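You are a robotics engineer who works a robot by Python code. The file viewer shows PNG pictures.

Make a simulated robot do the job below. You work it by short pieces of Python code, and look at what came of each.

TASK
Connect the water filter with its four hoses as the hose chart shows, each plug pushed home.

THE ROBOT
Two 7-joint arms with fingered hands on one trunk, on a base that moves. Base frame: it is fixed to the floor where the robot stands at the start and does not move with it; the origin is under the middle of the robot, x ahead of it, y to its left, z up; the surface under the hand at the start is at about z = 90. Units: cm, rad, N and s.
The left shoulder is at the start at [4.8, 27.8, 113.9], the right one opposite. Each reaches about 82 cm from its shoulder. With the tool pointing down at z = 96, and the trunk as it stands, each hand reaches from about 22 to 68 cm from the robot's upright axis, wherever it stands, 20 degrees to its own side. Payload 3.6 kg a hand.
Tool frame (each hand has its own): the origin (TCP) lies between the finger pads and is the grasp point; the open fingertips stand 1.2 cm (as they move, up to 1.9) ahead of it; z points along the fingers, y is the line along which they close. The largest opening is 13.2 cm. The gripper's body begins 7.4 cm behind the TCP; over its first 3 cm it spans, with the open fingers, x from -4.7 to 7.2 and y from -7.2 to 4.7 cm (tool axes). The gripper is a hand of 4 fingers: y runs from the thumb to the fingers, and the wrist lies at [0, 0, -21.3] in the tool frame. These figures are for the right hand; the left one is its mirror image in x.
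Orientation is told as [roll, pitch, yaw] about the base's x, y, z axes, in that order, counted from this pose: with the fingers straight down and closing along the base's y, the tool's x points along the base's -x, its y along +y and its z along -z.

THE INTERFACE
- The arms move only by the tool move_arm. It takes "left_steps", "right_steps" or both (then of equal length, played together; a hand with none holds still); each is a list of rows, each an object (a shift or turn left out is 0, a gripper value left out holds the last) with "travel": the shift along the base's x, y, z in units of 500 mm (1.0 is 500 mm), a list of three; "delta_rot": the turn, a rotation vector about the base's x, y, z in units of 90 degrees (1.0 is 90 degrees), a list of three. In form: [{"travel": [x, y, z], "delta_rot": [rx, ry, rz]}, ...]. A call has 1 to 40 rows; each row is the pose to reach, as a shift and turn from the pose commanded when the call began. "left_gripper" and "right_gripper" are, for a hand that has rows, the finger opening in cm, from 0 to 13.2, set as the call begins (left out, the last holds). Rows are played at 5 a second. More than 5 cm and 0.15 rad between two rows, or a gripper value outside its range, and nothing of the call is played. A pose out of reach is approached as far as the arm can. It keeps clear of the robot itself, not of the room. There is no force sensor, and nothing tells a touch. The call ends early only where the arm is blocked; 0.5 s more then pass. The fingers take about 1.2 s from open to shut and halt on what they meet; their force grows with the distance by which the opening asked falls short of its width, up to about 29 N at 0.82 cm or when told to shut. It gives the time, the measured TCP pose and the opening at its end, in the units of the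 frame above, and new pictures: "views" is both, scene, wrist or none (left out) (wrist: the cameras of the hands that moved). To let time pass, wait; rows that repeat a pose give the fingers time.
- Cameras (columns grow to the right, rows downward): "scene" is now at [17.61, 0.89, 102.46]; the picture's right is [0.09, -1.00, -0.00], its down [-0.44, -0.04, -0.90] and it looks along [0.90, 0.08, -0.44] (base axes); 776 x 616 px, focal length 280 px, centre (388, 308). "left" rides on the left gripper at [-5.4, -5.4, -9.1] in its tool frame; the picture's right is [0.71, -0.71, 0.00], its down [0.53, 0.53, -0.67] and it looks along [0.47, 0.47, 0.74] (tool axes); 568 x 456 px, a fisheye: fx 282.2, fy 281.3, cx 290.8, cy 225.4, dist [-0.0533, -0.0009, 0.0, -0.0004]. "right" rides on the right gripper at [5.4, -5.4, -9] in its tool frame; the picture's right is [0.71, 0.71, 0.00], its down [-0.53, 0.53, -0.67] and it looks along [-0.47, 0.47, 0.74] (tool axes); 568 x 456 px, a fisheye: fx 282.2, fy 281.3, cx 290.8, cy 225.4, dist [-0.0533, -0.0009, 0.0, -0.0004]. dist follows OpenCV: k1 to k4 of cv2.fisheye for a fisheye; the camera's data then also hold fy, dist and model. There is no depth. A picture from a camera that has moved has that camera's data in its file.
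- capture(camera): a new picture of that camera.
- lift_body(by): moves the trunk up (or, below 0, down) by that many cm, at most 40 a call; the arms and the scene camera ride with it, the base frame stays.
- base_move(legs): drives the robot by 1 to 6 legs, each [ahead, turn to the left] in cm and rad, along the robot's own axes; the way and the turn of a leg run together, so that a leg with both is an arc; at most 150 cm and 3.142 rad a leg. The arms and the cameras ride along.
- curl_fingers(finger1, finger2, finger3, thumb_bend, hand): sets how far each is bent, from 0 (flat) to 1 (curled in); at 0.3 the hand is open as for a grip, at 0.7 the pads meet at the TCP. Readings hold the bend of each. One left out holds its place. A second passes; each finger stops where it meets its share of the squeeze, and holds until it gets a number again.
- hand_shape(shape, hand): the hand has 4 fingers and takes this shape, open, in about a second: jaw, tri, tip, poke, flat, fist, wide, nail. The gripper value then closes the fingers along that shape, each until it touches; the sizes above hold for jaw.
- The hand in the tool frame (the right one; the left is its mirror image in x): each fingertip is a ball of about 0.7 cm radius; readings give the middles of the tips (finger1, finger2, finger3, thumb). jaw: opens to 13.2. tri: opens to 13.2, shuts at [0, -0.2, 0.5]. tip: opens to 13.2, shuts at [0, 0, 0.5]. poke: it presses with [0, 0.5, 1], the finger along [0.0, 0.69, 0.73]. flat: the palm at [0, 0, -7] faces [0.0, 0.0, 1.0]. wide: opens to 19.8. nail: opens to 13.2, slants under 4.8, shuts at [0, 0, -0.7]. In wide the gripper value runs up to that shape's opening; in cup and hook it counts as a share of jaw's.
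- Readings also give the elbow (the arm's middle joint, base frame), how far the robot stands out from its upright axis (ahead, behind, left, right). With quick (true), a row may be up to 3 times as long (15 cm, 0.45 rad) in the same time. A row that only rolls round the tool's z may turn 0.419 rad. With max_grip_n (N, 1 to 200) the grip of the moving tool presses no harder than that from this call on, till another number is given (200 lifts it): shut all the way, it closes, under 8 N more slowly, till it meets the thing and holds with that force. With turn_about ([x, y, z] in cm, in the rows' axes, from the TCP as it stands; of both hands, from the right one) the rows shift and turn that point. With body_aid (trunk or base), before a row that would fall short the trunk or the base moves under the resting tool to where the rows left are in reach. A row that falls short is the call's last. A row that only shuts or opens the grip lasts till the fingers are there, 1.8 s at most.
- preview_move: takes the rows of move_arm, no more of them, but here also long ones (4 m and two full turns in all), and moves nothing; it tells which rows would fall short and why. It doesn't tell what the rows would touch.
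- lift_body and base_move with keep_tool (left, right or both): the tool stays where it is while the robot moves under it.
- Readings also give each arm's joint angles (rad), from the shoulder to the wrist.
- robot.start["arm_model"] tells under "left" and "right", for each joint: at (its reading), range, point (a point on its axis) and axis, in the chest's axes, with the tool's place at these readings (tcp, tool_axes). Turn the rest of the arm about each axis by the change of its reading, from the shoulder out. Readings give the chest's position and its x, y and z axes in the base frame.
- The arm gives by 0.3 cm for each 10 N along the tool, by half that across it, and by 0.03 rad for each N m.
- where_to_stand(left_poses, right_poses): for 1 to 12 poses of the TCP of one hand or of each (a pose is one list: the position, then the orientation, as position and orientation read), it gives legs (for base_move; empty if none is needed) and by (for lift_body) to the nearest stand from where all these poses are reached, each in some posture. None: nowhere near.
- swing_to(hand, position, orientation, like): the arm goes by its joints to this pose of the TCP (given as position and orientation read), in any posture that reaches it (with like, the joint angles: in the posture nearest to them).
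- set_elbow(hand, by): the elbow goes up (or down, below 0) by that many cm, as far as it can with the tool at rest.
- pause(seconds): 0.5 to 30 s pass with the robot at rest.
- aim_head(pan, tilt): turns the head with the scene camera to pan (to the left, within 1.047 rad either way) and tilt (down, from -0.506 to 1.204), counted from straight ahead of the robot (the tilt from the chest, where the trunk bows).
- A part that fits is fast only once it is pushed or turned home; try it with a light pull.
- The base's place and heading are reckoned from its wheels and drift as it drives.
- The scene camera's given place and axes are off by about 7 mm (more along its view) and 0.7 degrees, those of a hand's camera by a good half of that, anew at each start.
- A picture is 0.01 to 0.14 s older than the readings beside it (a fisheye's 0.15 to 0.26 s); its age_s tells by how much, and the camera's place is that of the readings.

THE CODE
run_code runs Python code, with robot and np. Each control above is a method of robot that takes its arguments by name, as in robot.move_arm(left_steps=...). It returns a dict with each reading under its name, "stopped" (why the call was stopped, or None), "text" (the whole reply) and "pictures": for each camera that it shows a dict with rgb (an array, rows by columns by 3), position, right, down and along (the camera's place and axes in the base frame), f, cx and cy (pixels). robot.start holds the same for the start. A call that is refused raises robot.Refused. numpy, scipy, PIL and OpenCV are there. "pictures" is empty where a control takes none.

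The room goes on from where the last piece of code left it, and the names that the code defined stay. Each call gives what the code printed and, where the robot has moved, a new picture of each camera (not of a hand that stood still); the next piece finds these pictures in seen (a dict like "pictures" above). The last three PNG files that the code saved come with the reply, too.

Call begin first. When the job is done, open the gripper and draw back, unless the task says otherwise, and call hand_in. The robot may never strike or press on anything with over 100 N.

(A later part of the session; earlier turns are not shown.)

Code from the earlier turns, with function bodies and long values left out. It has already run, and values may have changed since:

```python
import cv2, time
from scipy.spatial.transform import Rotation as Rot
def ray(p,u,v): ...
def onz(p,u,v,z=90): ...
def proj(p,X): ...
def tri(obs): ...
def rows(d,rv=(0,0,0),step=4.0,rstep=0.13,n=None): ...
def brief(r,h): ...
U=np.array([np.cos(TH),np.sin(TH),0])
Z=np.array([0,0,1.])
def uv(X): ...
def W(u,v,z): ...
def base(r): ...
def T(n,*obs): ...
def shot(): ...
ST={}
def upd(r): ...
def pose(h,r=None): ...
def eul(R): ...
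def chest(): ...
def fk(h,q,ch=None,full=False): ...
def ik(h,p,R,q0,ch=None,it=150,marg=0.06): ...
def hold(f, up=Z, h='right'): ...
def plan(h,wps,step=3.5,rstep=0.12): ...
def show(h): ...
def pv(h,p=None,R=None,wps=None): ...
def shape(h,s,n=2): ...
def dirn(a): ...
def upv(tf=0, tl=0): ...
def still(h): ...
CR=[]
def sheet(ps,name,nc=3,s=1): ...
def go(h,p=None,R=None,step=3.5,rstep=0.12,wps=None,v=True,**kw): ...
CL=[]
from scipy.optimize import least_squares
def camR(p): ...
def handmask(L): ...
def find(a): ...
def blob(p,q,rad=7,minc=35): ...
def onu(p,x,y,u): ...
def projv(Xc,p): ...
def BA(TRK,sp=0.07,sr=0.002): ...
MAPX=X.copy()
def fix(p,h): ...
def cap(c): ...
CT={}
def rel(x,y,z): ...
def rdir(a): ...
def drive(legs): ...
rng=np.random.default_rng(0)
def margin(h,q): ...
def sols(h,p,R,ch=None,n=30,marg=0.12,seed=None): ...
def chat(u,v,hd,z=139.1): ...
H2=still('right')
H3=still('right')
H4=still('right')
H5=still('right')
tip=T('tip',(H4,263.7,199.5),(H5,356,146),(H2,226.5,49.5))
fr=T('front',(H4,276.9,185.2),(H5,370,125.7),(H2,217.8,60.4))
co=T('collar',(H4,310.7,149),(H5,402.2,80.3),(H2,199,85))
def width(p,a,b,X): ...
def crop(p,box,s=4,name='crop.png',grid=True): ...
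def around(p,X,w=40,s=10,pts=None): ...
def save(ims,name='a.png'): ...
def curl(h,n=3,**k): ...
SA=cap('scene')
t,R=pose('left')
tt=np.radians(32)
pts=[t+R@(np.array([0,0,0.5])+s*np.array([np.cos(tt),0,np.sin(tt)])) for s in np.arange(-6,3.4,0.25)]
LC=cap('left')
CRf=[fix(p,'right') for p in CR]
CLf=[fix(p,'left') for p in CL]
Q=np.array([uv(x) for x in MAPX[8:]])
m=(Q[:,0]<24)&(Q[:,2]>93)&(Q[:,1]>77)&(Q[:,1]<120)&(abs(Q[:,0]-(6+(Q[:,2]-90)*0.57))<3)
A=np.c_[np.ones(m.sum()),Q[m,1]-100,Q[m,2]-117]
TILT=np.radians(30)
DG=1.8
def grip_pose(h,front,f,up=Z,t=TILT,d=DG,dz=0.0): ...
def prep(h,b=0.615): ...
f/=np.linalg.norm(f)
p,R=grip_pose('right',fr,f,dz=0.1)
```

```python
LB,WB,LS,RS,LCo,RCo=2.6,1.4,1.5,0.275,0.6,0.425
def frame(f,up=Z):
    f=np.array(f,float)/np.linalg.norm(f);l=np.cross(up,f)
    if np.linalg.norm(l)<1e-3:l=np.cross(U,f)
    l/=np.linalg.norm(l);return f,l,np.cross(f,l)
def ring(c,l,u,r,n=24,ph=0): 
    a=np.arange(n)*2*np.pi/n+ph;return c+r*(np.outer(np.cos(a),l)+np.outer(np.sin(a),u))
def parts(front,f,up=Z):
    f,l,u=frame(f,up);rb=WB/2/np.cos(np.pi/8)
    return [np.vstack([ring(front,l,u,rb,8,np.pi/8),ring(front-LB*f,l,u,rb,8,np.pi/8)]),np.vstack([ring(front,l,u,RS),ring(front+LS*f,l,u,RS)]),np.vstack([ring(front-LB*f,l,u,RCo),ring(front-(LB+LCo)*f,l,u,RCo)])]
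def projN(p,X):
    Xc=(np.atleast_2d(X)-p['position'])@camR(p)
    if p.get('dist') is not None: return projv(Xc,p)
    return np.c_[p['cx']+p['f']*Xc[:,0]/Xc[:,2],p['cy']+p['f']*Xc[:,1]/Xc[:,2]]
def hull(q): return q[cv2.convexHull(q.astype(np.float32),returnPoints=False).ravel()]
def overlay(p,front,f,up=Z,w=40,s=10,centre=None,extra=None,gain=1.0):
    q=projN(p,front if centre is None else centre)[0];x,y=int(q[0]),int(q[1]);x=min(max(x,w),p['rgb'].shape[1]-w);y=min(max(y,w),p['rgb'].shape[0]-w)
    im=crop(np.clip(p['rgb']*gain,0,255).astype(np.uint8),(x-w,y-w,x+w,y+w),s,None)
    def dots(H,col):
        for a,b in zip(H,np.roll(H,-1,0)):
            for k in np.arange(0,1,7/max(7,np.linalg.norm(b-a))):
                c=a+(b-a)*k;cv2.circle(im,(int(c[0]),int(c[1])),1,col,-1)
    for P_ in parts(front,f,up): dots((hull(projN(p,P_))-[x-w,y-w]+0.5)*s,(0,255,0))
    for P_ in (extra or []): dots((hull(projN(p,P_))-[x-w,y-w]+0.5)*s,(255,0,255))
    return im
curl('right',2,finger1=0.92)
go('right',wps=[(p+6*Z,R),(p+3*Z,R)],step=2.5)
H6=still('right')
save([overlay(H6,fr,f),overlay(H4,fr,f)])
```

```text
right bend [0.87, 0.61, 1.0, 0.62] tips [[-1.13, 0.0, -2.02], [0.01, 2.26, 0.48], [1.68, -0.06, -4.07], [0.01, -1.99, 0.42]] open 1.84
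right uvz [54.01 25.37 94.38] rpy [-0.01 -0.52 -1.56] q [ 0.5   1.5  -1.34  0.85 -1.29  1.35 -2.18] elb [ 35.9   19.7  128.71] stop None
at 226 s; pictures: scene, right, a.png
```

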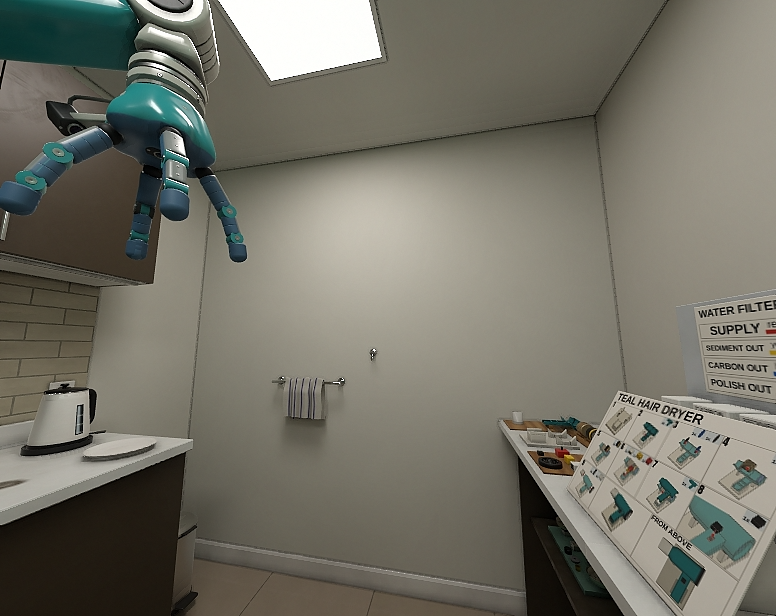

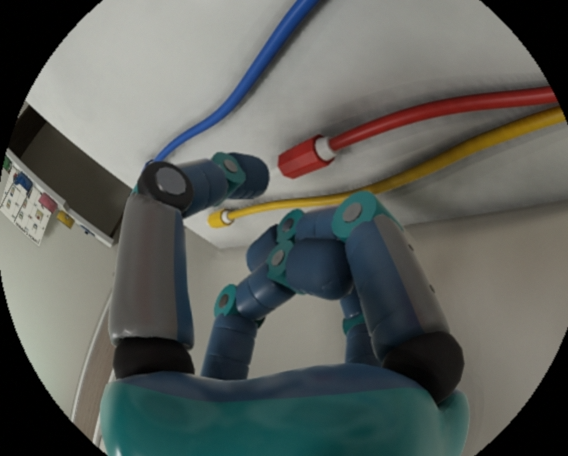

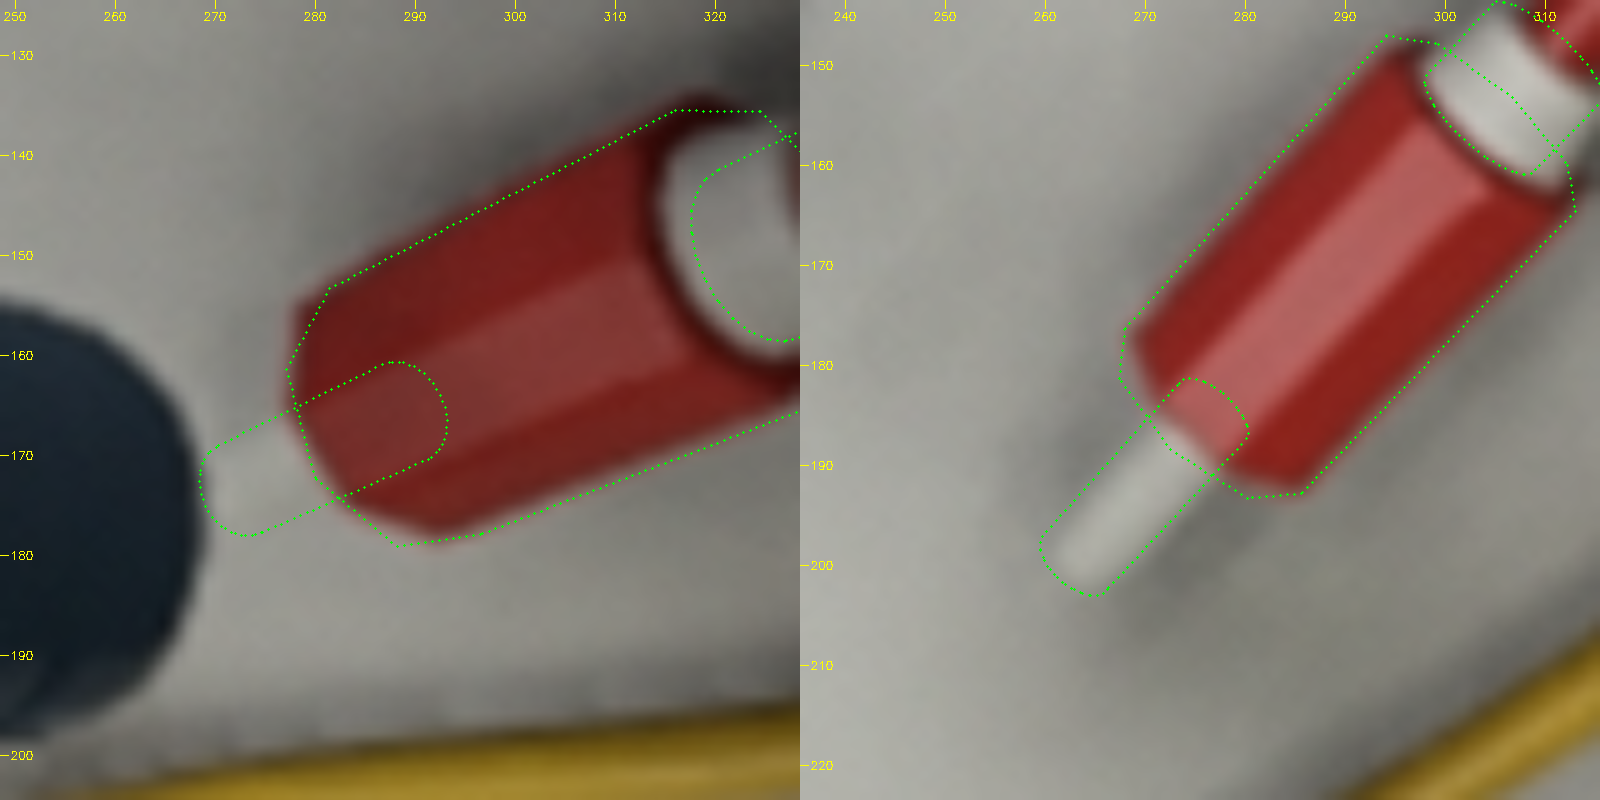

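```python
go('right',p+0.8*Z,R,step=1.2)
upd(robot.pause(seconds=0.5))
go('right',p,R,step=0.5)
H7=still('right');show('right');print(uv(p))
curl('right',1,finger2=0.8,thumb_bend=0.8)
upd(robot.pause(seconds=1.0));print(ST['right_fingertips'],ST['right_bend'],ST['right_opening'])
H8=still('right')
save([overlay(H7,fr,f,w=50,s=8),overlay(H8,fr,f,w=50,s=8)])
```

```text
right uvz [53.79 25.59 92.32] rpy [ 0.   -0.53 -1.57] q [ 0.5   1.43 -1.35  0.79 -1.3   1.33 -2.18] elb [ 35.33  20.85 126.88] stop None
right uvz [54.09 25.34 91.52] rpy [ 0.01 -0.53 -1.57] q [ 0.49  1.41 -1.35  0.76 -1.3   1.31 -2.19] elb [ 35.5   20.99 126.14] stop None
right uvz [54.07 25.3  91.52] rpy [ 0.01 -0.53 -1.57] q [ 0.48  1.41 -1.35  0.76 -1.3   1.31 -2.19] elb [ 35.34  20.91 126.48] stop None
[53.98 25.49 91.5 ]
right bend [0.87, 0.61, 1.0, 0.76] tips [[-1.13, 0.0, -2.02], [0.09, 2.08, 0.58], [1.68, -0.06, -4.07], [-0.03, -0.06, 0.14]] open 0.87
[[-1.13, 0.0, -2.02], [-0.05, 1.98, 0.58], [1.68, -0.06, -4.07], [-0.01, -0.17, 0.11]] [0.87, 0.62, 1.0, 0.75] 0.87
at 232 s; pictures: scene, right, a.png
```

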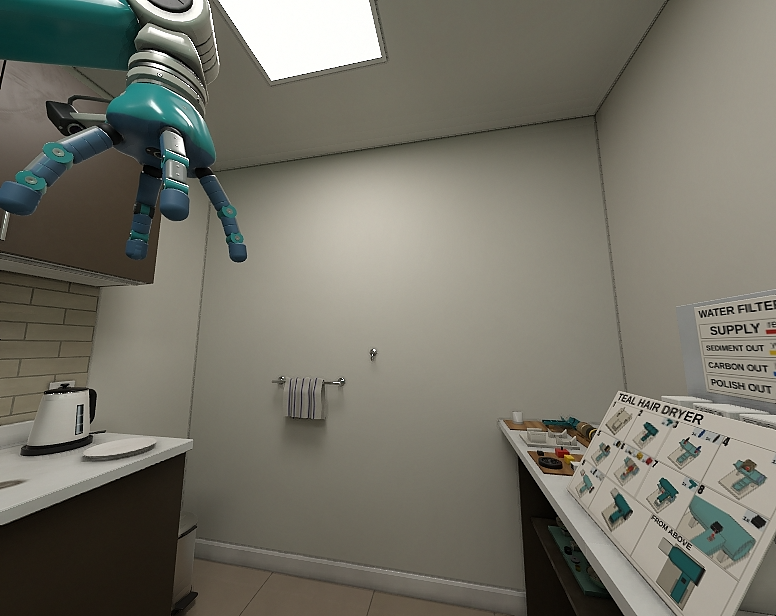

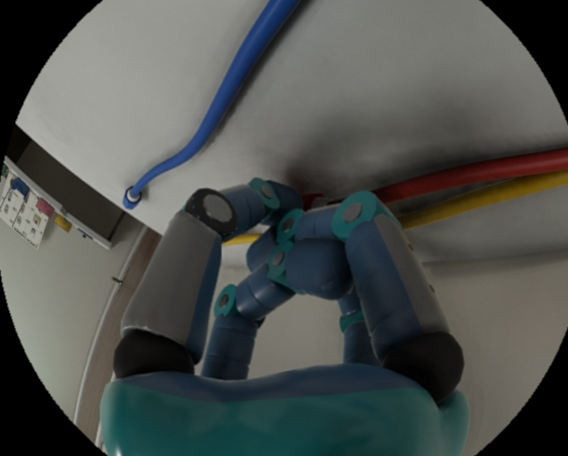

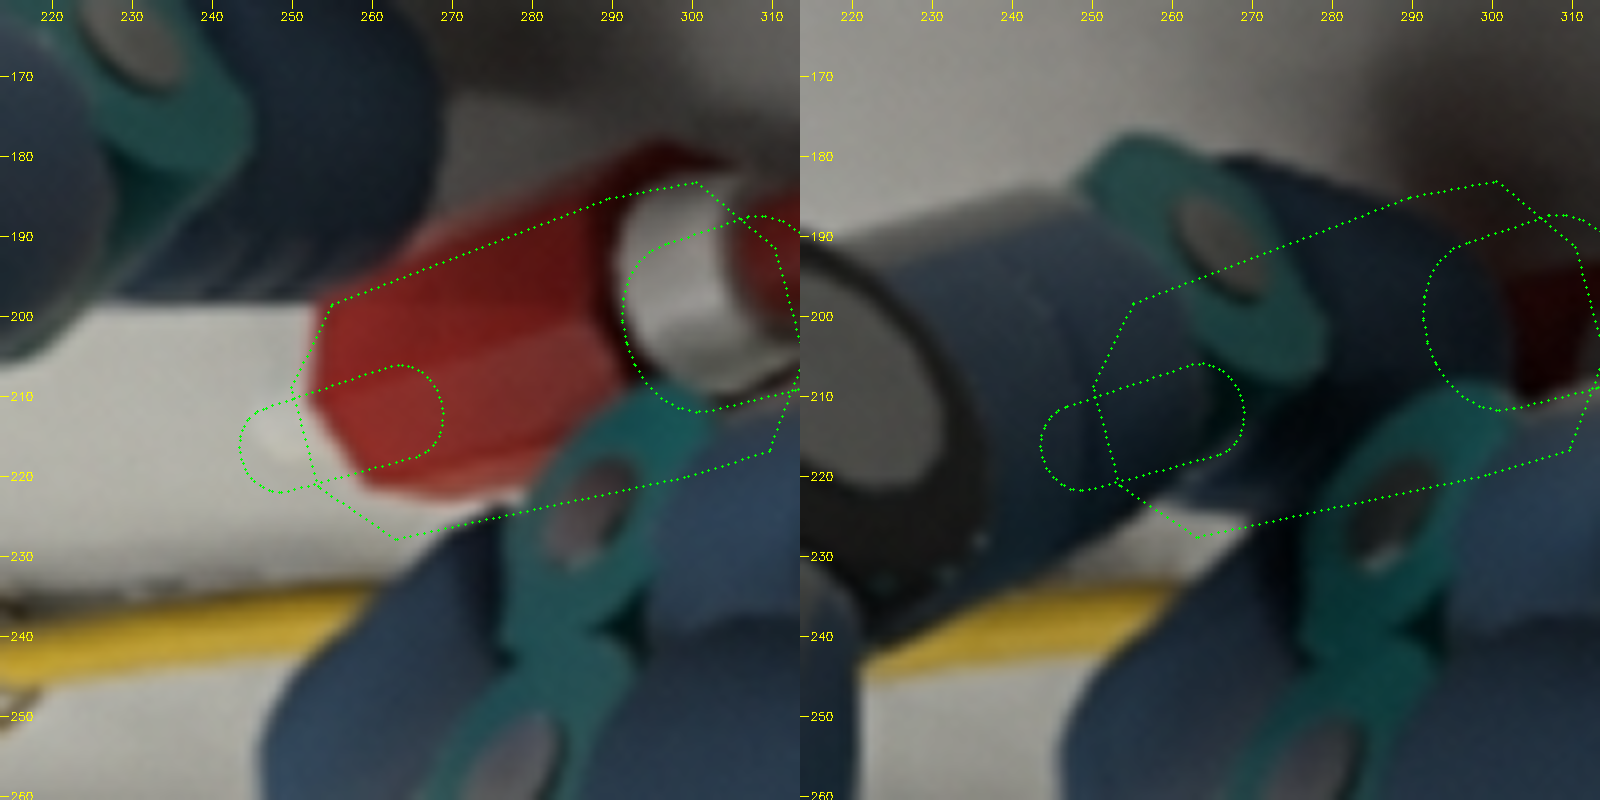

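```python
go('right',p+1.5*Z,R,step=0.6)
H9=still('right');print(ST['right_fingertips'],ST['right_bend'])
go('right',p+4*Z,R,step=1)
H10=still('right');print(ST['right_fingertips'],ST['right_bend'])
save([crop(H9,(180,100,420,300),3,None),crop(H10,(180,100,420,300),3,None)])
```

```text
right uvz [53.84 25.66 92.96] rpy [-0.   -0.52 -1.57] q [ 0.49  1.45 -1.34  0.81 -1.29  1.33 -2.18] elb [ 35.56  20.28 127.75] stop None
[[-1.13, 0.0, -2.02], [-0.03, 1.26, 0.24], [1.68, -0.06, -4.07], [0.02, 0.48, -0.31]] [0.88, 0.68, 1.0, 0.8]
right uvz [54.17 25.55 95.42] rpy [-0.   -0.52 -1.57] q [ 0.51  1.53 -1.33  0.89 -1.3   1.36 -2.16] elb [ 36.16  19.52 129.63] stop None
[[-1.13, 0.0, -2.02], [-0.03, 1.26, 0.24], [1.68, -0.06, -4.07], [-0.01, 0.46, -0.28]] [0.88, 0.68, 1.0, 0.79]
at 235 s; pictures: scene, right, a.png
```

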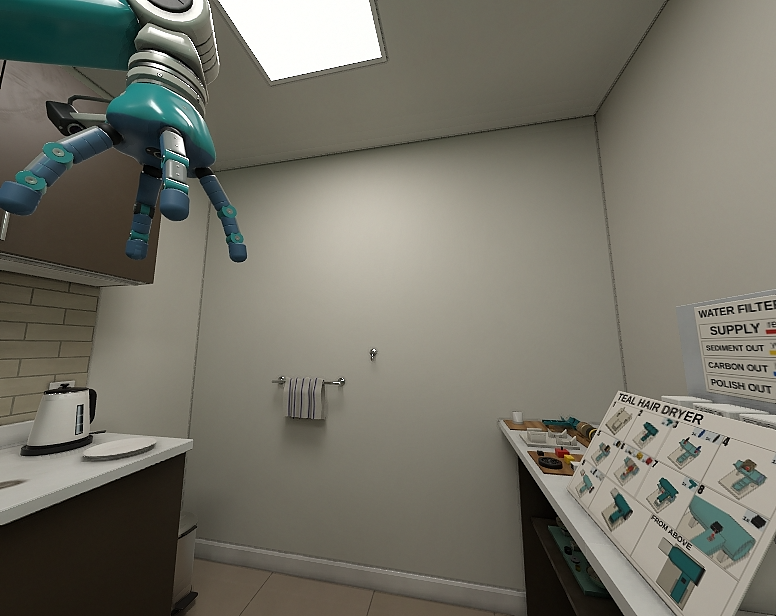

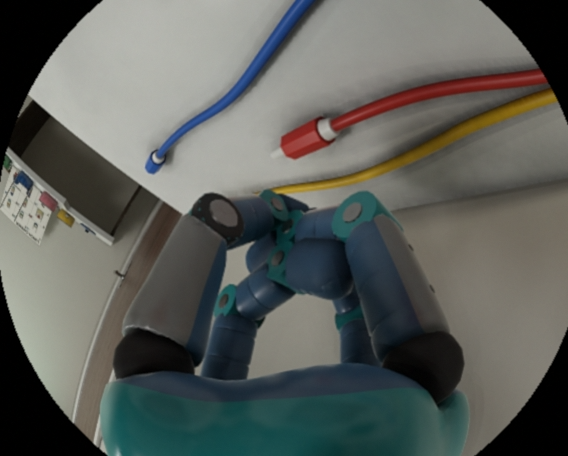

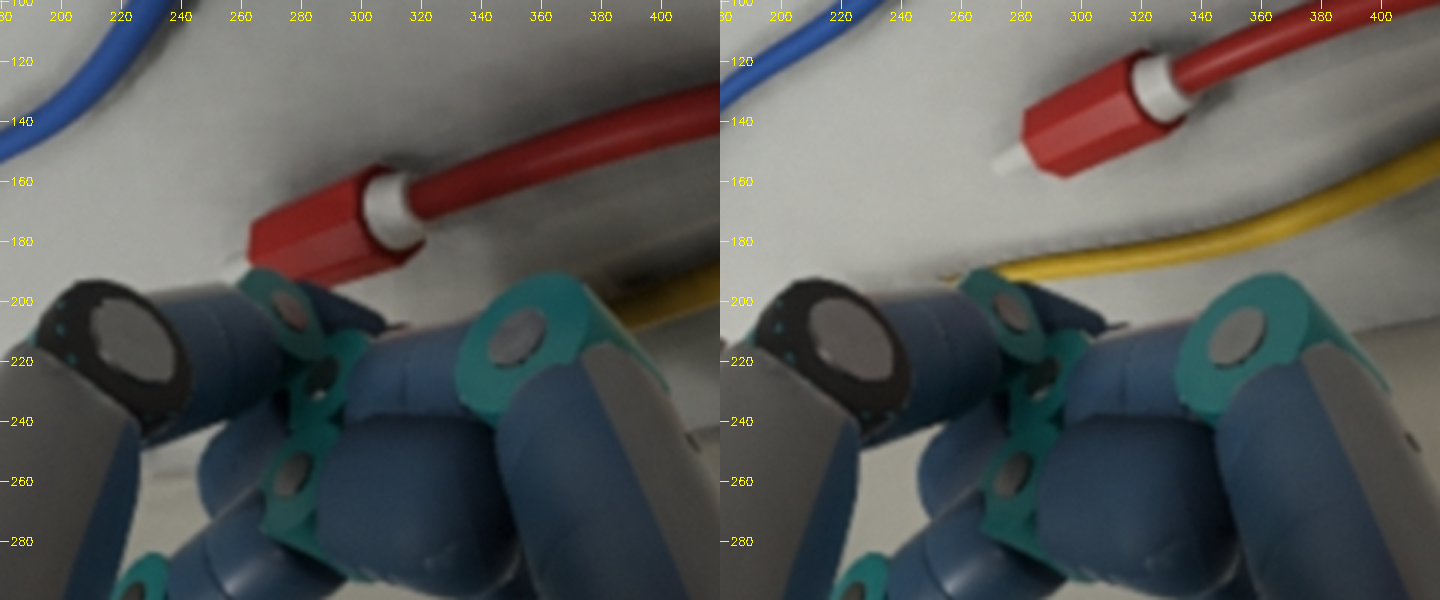

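```python
def ball(c,r=0.7):
    g=rng.normal(size=(300,3));return np.array(c)+r*g/np.linalg.norm(g,axis=1,keepdims=True)
def tcam(h,p):
    q=dict(CT[h]);q['rgb']=p['rgb'];return q
fT=np.array([-np.cos(TILT),0,np.sin(TILT)]);uT=np.array([-np.sin(TILT),0,-np.cos(TILT)])
frT=np.array([0,0,0.5])+DG*fT-0.1*uT
save([overlay(tcam('right',H7),frT,fT,uT,w=70,s=6,extra=[ball([0.01,-1.99,0.42]),ball([0.01,2.26,0.48]),ball([-1.13,0,-2.02])],gain=1.5),overlay(tcam('right',H8),frT+[0,0.6,0],fT,uT,w=70,s=6,extra=[ball([0.0,-0.17,0.11]),ball([0.01,1.98,0.58])],gain=1.5)])
save([overlay(tcam('right',H4),np.array([0,-7.3,0.5]),fT,uT,w=50,s=6,extra=[ball([0.0,-7.33,0.52])],gain=1.5),overlay(tcam('right',H4),np.array([7.3,0,0.5]),fT,uT,w=50,s=6,extra=[ball([7.3,0,0.5])],gain=1.5),overlay(tcam('right',H4),np.array([0,7.3,0.5]),fT,uT,w=50,s=6,extra=[ball([0,7.28,0.5])],gain=1.5)],'b.png')
```

```text
at 235 s; pictures: a.png, b.png
```

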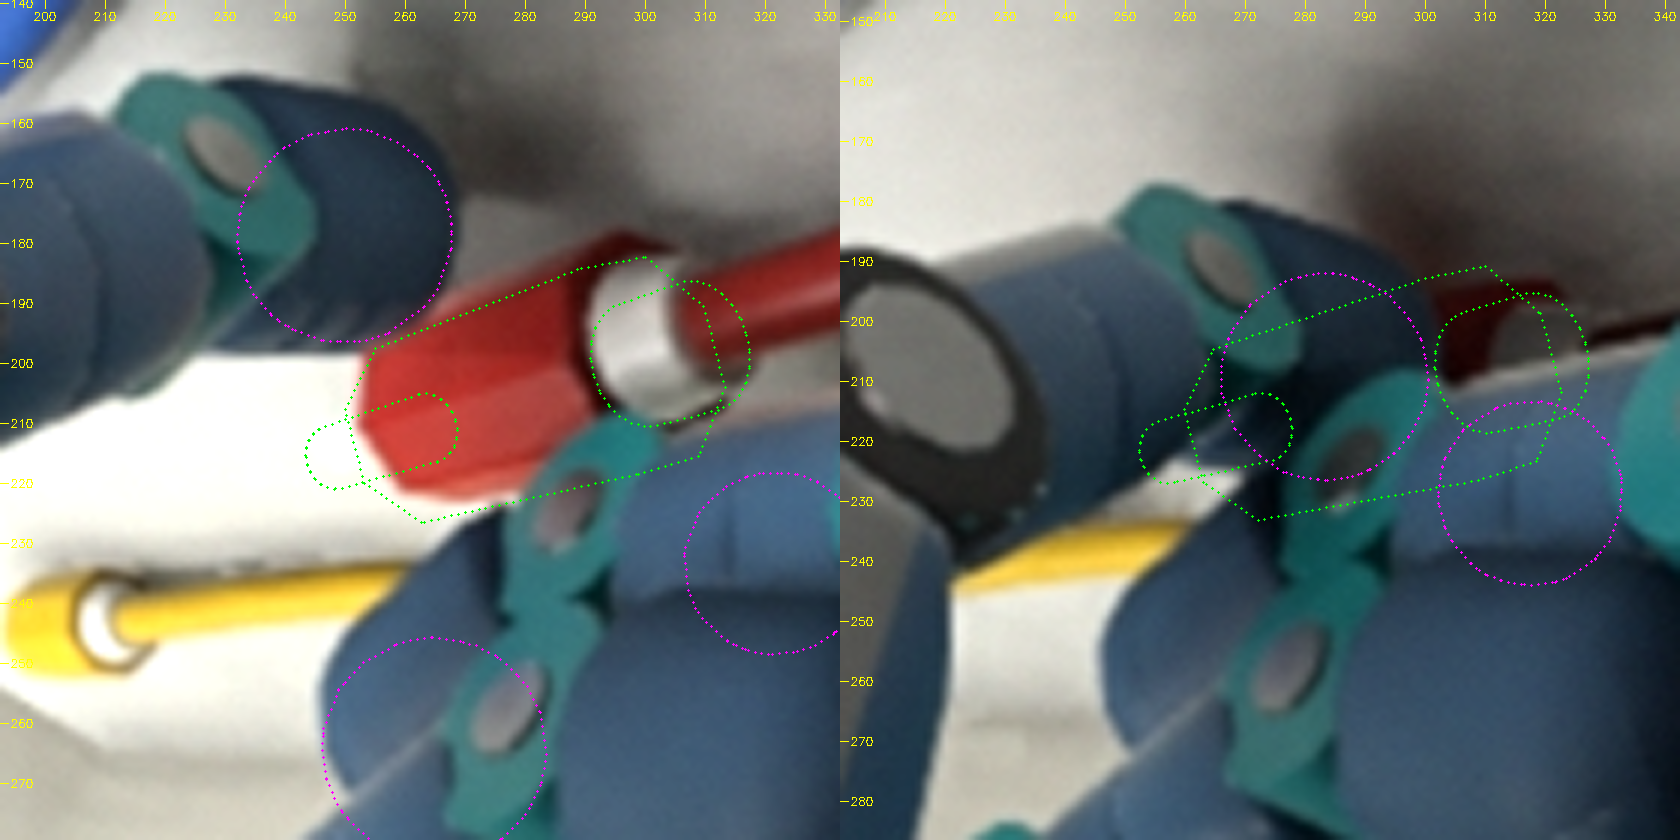

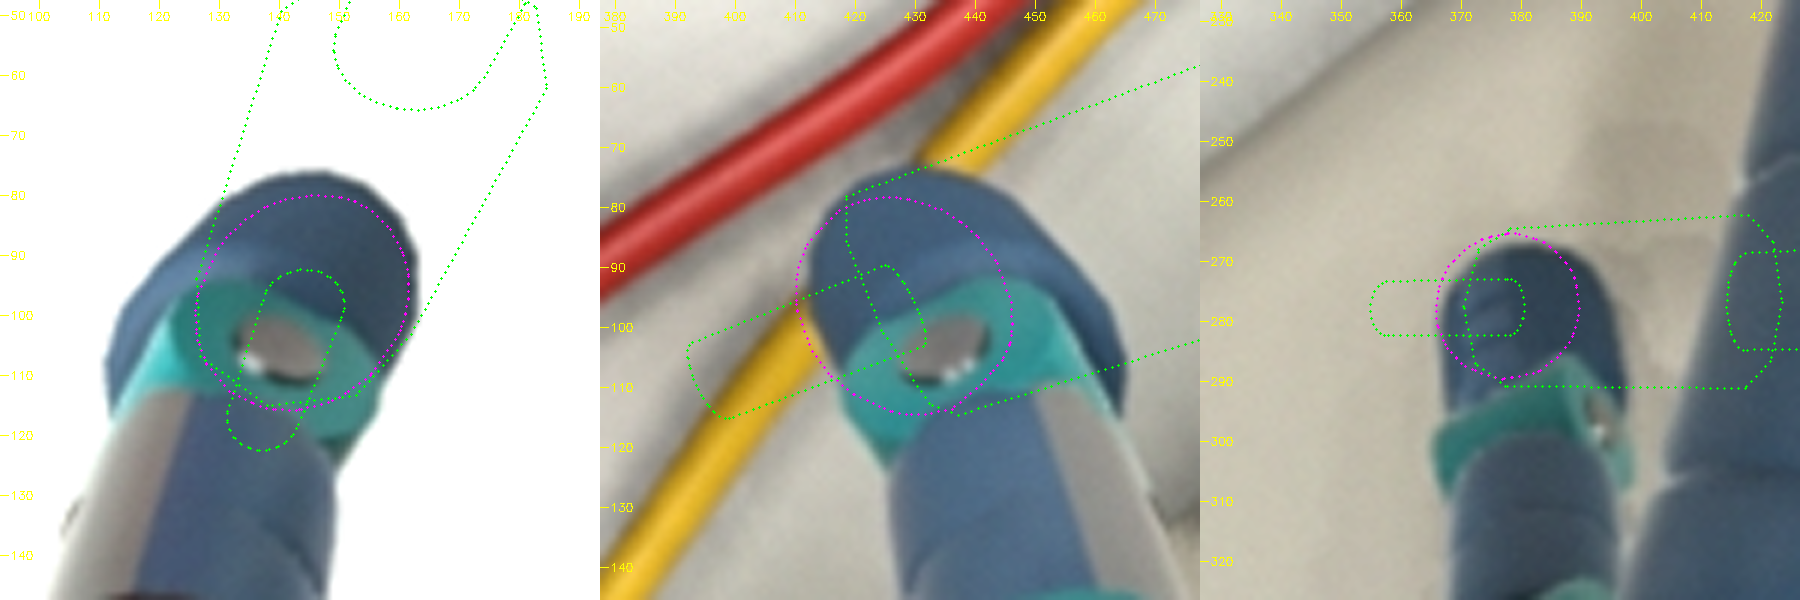

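```python
def tips(h,tag=''):
    t=np.array(ST[h+'_fingertips']);print(tag,'bend',ST[h+'_bend'],'f2',t[1],'th',t[3],'dist %.2f'%np.linalg.norm(t[1]-t[3]),'f1',t[0],'f3',t[2],'open',ST[h+'_opening'])
def cu(h,n=1,**k):
    for i in range(n): upd(robot.curl_fingers(hand=h,**k))
    tips(h,str(k))
def grip(h,val,n=5,**kw):
    upd(robot.move_arm(**{h+'_steps':rows([0,0,0],n=n),h+'_gripper':val},**kw));tips(h,'grip %.1f'%val)
go('right',p+8*Z,R)
cu('right',2,finger2=0.6,thumb_bend=0.6)
for b in(0.63,0.66,0.68,0.7,0.72,0.75,0.8,0.9): cu('right',1,finger2=b,thumb_bend=b)
cu('right',2,finger2=0.6,thumb_bend=0.6)
cu('right',2,finger2=0.9,thumb_bend=0.9)
shape('left','tip');
for v in(3,1.4,0.5,0): grip('left',v,8)
shape('left','nail')
for v in(3,2.2,1.4,0.5,0): grip('left',v,8)
```

```text
right uvz [53.86 25.4  99.38] rpy [-0.   -0.53 -1.57] q [ 0.53  1.63 -1.32  1.01 -1.3   1.41 -2.13] elb [ 36.32  18.35 132.82] stop None
{'finger2': 0.6, 'thumb_bend': 0.6} bend [0.88, 0.6, 1.0, 0.61] f2 [-0.02  2.31  0.56] th [ 0.03 -2.    0.32] dist 4.32 f1 [-1.13  0.   -2.02] f3 [ 1.68 -0.06 -4.07] open 1.78
{'finger2': 0.63, 'thumb_bend': 0.63} bend [0.88, 0.63, 1.0, 0.64] f2 [-0.05  1.82  0.55] th [ 0.01 -1.65  0.47] dist 3.47 f1 [-1.13  0.   -2.02] f3 [ 1.68 -0.06 -4.07] open 1.64
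{'finger2': 0.66, 'thumb_bend': 0.66} bend [0.88, 0.66, 1.0, 0.66] f2 [-0.1   1.38  0.48] th [ 0.08 -1.24  0.42] dist 2.63 f1 [-1.13  0.   -2.02] f3 [ 1.68 -0.06 -4.07] open 1.49
{'finger2': 0.68, 'thumb_bend': 0.68} bend [0.88, 0.68, 1.0, 0.7] f2 [-0.02  1.04  0.44] th [ 0.04 -0.93  0.43] dist 1.97 f1 [-1.13  0.   -2.02] f3 [ 1.68 -0.06 -4.07] open 1.4
{'finger2': 0.7, 'thumb_bend': 0.7} bend [0.88, 0.7, 1.0, 0.71] f2 [0.01 0.73 0.57] th [ 0.03 -0.61  0.37] dist 1.35 f1 [-1.13  0.   -2.02] f3 [ 1.68 -0.06 -4.07] open 1.31
{'finger2': 0.72, 'thumb_bend': 0.72} bend [0.88, 0.7, 1.0, 0.74] f2 [0.07 0.62 0.45] th [-0.02 -0.36  0.43] dist 0.98 f1 [-1.13  0.   -2.02] f3 [ 1.68 -0.06 -4.07] open 1.24
{'finger2': 0.75, 'thumb_bend': 0.75} bend [0.88, 0.71, 1.0, 0.74] f2 [-0.02  0.59  0.29] th [-0.01 -0.28  0.13] dist 0.88 f1 [-1.13  0.   -2.02] f3 [ 1.68 -0.06 -4.07] open 1.03
{'finger2': 0.8, 'thumb_bend': 0.8} bend [0.88, 0.71, 1.0, 0.73] f2 [0.   0.73 0.31] th [-0.03 -0.07  0.01] dist 0.85 f1 [-1.13  0.   -2.02] f3 [ 1.68 -0.06 -4.07] open 0.82
{'finger2': 0.9, 'thumb_bend': 0.9} bend [0.88, 0.69, 1.0, 0.8] f2 [-0.05  0.92  0.32] th [-0.08  0.3  -0.08] dist 0.74 f1 [-1.13  0.   -2.02] f3 [ 1.68 -0.06 -4.07] open 0.78
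{'finger2': 0.6, 'thumb_bend': 0.6} bend [0.88, 0.6, 1.0, 0.62] f2 [-0.02  2.28  0.49] th [-0.08 -1.54 -0.28] dist 3.90 f1 [-1.13  0.   -2.02] f3 [ 1.68 -0.06 -4.07] open 1.08
{'finger2': 0.9, 'thumb_bend': 0.9} bend [0.89, 0.69, 1.0, 0.78] f2 [-0.04  1.21  0.29] th [ 0.08  0.77 -0.83] dist 1.21 f1 [-1.19  0.02 -2.22] f3 [ 1.61 -0.04 -4.22] open 0.45
grip 3.0 bend [0.09, 0.61, 0.06, 0.6] f2 [-0.01  2.17  0.56] th [-0.08 -2.21  0.53] dist 4.38 f1 [-9.18  0.   -0.62] f3 [ 9.64  0.04 -0.86] open 3.02
grip 1.4 bend [0.09, 0.66, 0.09, 0.66] f2 [0.05 1.3  0.51] th [-0.02 -1.4   0.44] dist 2.70 f1 [-9.18  0.   -0.62] f3 [ 9.18 -0.04 -0.56] open 1.33
grip 0.5 bend [0.04, 0.69, 0.06, 0.68] f2 [0.03 0.92 0.52] th [-0.03 -0.93  0.51] dist 1.85 f1 [-9.7  -0.02 -1.  ] f3 [ 9.47 -0.01 -0.78] open 0.58
grip 0.0 bend [0.26, 0.72, 0.26, 0.7] f2 [0.08 0.33 0.49] th [ 0.02 -0.33  0.45] dist 0.66 f1 [-7.65 -0.01  0.25] f3 [7.66 0.   0.28] open 0.0
grip 3.0 bend [0.05, 0.66, 0.06, 0.55] f2 [-0.02  2.17 -0.67] th [-0.02 -2.12 -0.7 ] dist 4.29 f1 [-9.59 -0.03 -0.9 ] f3 [ 9.64 -0.06 -0.99] open 3.13
grip 2.2 bend [0.05, 0.7, 0.05, 0.57] f2 [ 0.06  1.74 -0.67] th [ 0.05 -1.69 -0.68] dist 3.43 f1 [-9.57  0.04 -1.03] f3 [ 9.67  0.02 -1.03] open 2.13
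grip 1.4 bend [0.06, 0.72, 0.06, 0.59] f2 [ 0.02  1.4  -0.65] th [-0.04 -1.43 -0.72] dist 2.83 f1 [-9.54  0.01 -0.84] f3 [ 9.62  0.05 -1.04] open 1.47
grip 0.5 bend [0.06, 0.74, 0.08, 0.62] f2 [-0.04  0.9  -0.66] th [ 0.   -0.95 -0.64] dist 1.85 f1 [-9.6  -0.05 -0.88] f3 [ 9.31 -0.06 -0.61] open 0.57
grip 0.0 bend [0.26, 0.76, 0.27, 0.89] f2 [ 0.    0.36 -0.82] th [-0.06 -0.3  -0.84] dist 0.66 f1 [-7.65  0.03  0.27] f3 [ 7.63 -0.01  0.4 ] open 0.0
at 279 s; pictures: scene, right, left
```

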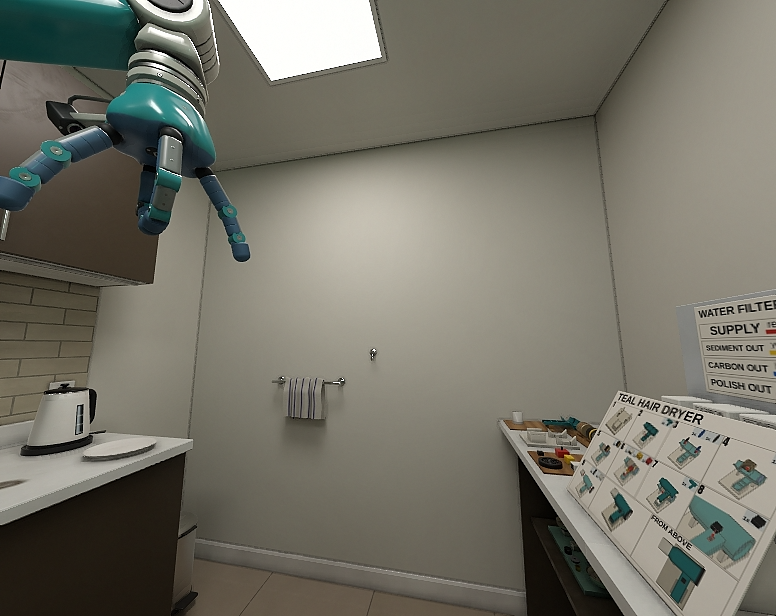

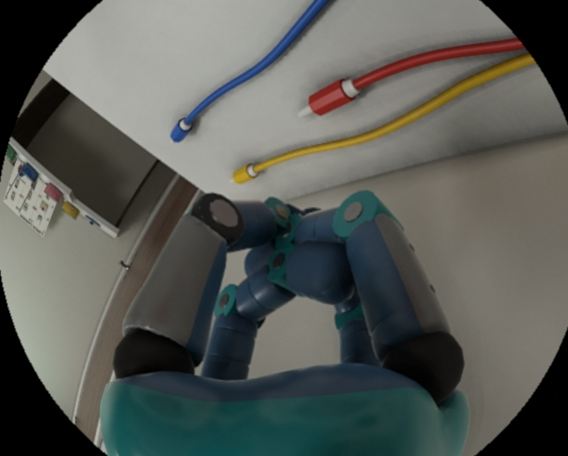

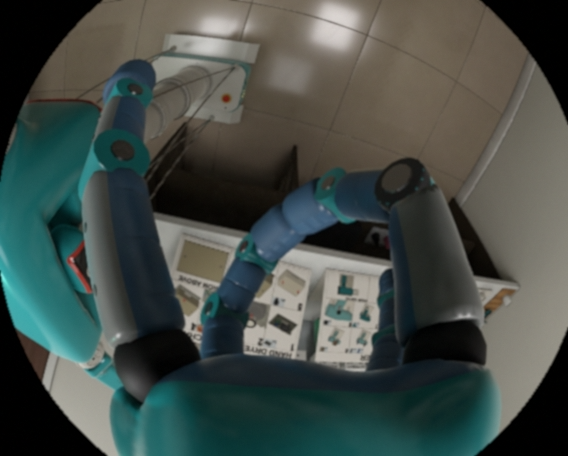

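```python
from scipy.ndimage import map_coordinates
def score(rgb,col):
    a=cv2.GaussianBlur(rgb.astype(np.float32),(0,0),0.6);r,g,b=a[...,0],a[...,1],a[...,2];s=a.mean(2)+15
    if col=='red': return (r-np.maximum(g,b))/100
    if col=='yellow': return (np.minimum(r,g)-b-8)/110
    if col=='blue': return (b-np.maximum(r,g))/70
    if col=='black': return -a.max(2)/110
def unpack(x,front,f,up):
    f0,l0,u0=frame(f,up);Rm=Rot.from_rotvec(x[3]*l0+x[4]*u0).as_matrix()@Rot.from_rotvec(x[5]*f0).as_matrix()
    c=front-1.3*f0+x[:3];f1=Rm@f0;return c+1.3*f1,f1,Rm@u0
def fitplug(views,col,front,f,up=Z,prior=(2,2,2,0.4,0.4,0.5),rads=(10,7,5,3,2,2),v=True,masks=None,gmin=0.04):
    SC=[score(p['rgb'],col) for p in views];x=np.zeros(6);front=np.array(front,float)
    for rad in rads:
        fr_,f_,u_=unpack(x,front,f,up);P_=parts(fr_,f_,u_);obs=[]
        for vi,(p,sc) in enumerate(zip(views,SC)):
            q=projN(p,P_[0]);idx=cv2.convexHull(q.astype(np.float32),returnPoints=False).ravel();cen=q.mean(0)
            hc=hull(projN(p,np.vstack([P_[2],ring(fr_-6*f_,*frame(f_,u_)[1:],0.4)]))).astype(np.float32)
            for i,j in zip(idx,np.roll(idx,-1)):
                d=q[j]-q[i];L=np.linalg.norm(d)
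                if L<2: continue
                n=np.array([d[1],-d[0]])/L;n*=np.sign(n@(q[i]-cen))
                for k in (np.arange(int(L/1.5))+0.5)/int(L/1.5):
                    c=q[i]+k*d
                    if cv2.pointPolygonTest(hc,(float(c[0]),float(c[1])),True)>-1.5: continue
                    ts=np.arange(-rad-1,rad+1.01,0.25);pt=c+ts[:,None]*n
                    if pt.min()<1 or pt[:,0].max()>sc.shape[1]-2 or pt[:,1].max()>sc.shape[0]-2: continue
                    if masks is not None and masks[vi] is not None and not masks[vi][int(c[1]),int(c[0])]: continue
                    pr=map_coordinates(sc,[pt[:,1],pt[:,0]],order=3 if False else 1);g=pr[:-8]-pr[8:];m=g.argmax()
                    if g[m]/2<gmin or m==0 or m==len(g)-1: continue
                    w=np.clip(g-0.6*g[m],0,None)*(abs(np.arange(len(g))-m)<8);tt=(w*ts[4:-4]).sum()/w.sum()
                    obs.append((vi,i,j,k,*n,*(c+tt*n)))
        ob=np.array(obs);vi,ii,jj=ob[:,:3].astype(int).T
        def res(x):
            B=parts(*unpack(x,front,f,up))[0];Q=np.array([projN(p,B) for p in views]);c=Q[vi,ii]+ob[:,3:4]*(Q[vi,jj]-Q[vi,ii])
            return np.r_[((c-ob[:,6:8])*ob[:,4:6]).sum(1),x/np.array(prior)]
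        so=least_squares(res,x,loss='soft_l1' if rad>3 else 'cauchy',f_scale=0.7);x=so.x
    e=so.fun[:-6];out=unpack(x,front,f,up)
    if v: print('fit n',np.bincount(vi),'med %.2f'%np.median(abs(e)),'dx',x)
    return out
for roll in(0,0.39):
    u_=Rot.from_rotvec(f*roll).apply(Z);a,b,c=fitplug([H2,H3,H4,H5,H6],'red',fr,f,u_);print(uv(a),b,c,np.arcsin(c@np.cross(Z,b)))
save([overlay(H,a,b,c,centre=a-1.3*b,s=7) for H in(H4,H5,H6)])
shape('left','jaw',2)
prep('right');cu('right',1,finger1=0.92)
```

```text
fit n [35 46 68 81 82] med 0.28 dx [ 0.02 -0.   -0.11 -0.09 -0.04 -0.1 ]
[53.95 23.45 90.98] [-0.34 -0.94  0.09] [0.12 0.05 0.99] 0.09577764311129956
fit n [34 45 70 80 81] med 0.29 dx [ 0.01 -0.   -0.12 -0.1  -0.   -0.12]
[53.94 23.45 90.95] [-0.34 -0.94  0.09] [-0.22  0.17  0.96] -0.2692948189834093
right bend [0.3, 0.5, 1.0, 0.5] tips [[7.26, -0.02, 0.62], [-0.04, 4.01, 0.49], [1.7, -0.07, -3.89], [0.04, -4.01, 0.42]] open 6.82
right bend [0.85, 0.5, 1.0, 0.49] tips [[-1.09, 0.05, -1.51], [-0.04, 4.01, 0.49], [1.7, -0.07, -3.89], [0.04, -4.01, 0.42]] open 3.11
right bend [0.85, 0.61, 1.0, 0.61] tips [[-1.09, 0.05, -1.51], [-0.04, 2.24, 0.5], [1.7, -0.07, -3.89], [-0.06, -2.22, 0.45]] open 1.73
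{'finger1': 0.92} bend [0.87, 0.61, 1.0, 0.61] f2 [-0.04  2.24  0.5 ] th [-0.06 -2.22  0.45] dist 4.46 f1 [-1.04 -0.02 -2.01] f3 [ 1.65  0.07 -4.11] open 2.02
at 291 s; pictures: scene, right, left, a.png
```

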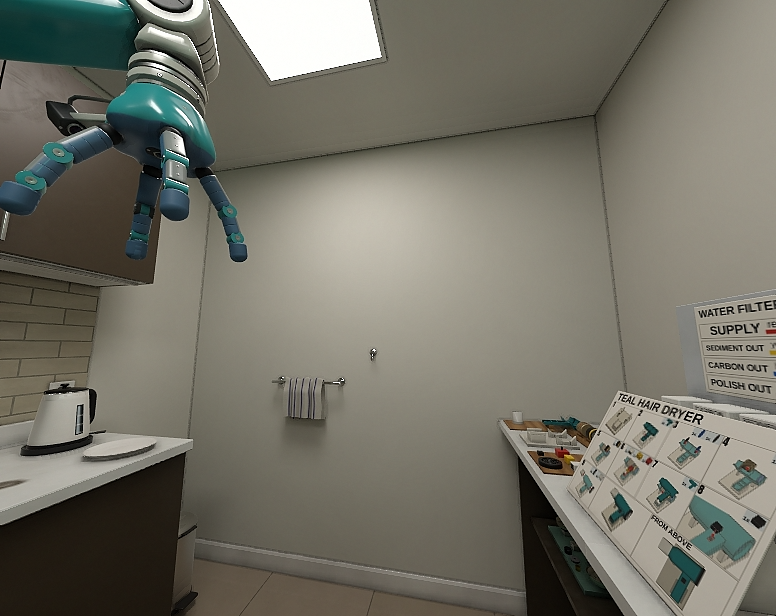

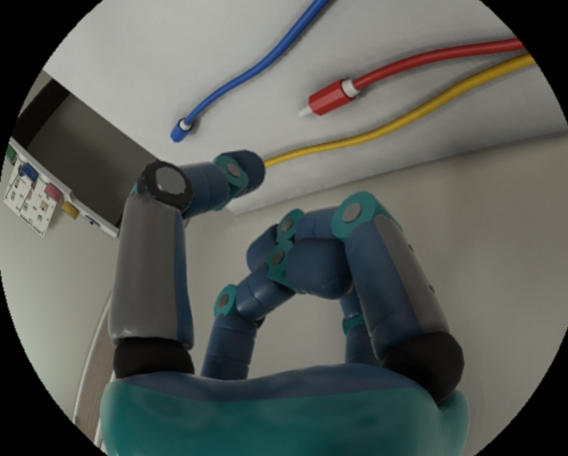

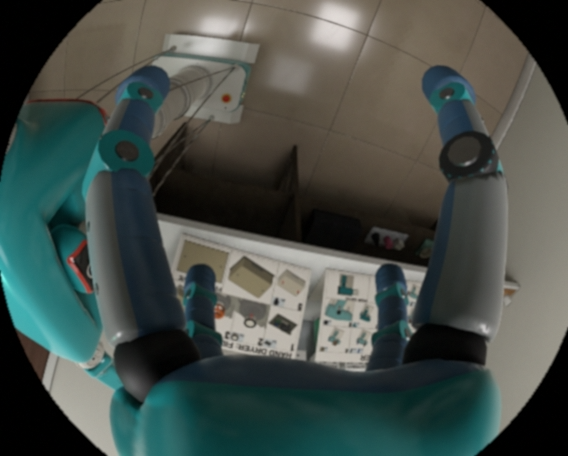

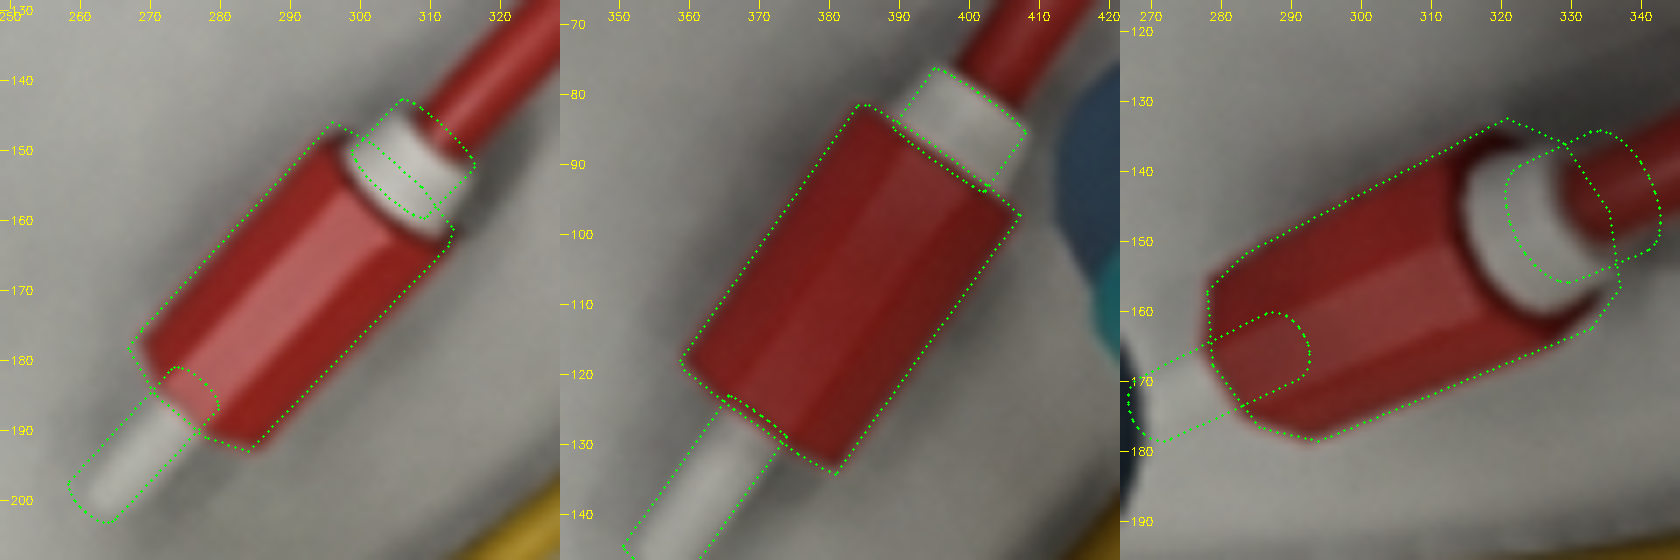

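```python
V1=still('right')
go('right',p+4*Z+3*f,Rot.from_rotvec(np.cross(Z,f)*0.45).as_matrix()@R);V2=still('right')
go('right',p+3*Z,R);V3=still('right')
LB=2.55
a,b,c=fitplug([V1,V2,V3,H10],'red',fr+0.3*U,f,Z,prior=(2,2,2,0.002,0.4,0.5));print(uv(a),b,c)
save([overlay(H,a,b,c,centre=a-1.3*b,s=7) for H in(V1,V2,V3)])
```

```text
right uvz [54.03 22.64 95.68] rpy [ 0.   -0.07 -1.57] q [ 0.17  1.84 -1.32  1.26 -0.73  0.75 -2.45] elb [ 36.25  13.14 137.22] stop None
right uvz [54.01 25.13 94.46] rpy [-0.   -0.52 -1.57] q [ 0.5   1.51 -1.34  0.87 -1.29  1.34 -2.17] elb [ 36.08  19.76 129.13] stop None
fit n [63 85 78 78] med 0.39 dx [-0.39 -0.02 -0.35 -0.   -0.03  0.01]
[53.88 23.3  90.62] [-0.33 -0.94  0.  ] [-0.01  0.01  1.  ]
at 296 s; pictures: scene, right, a.png
```

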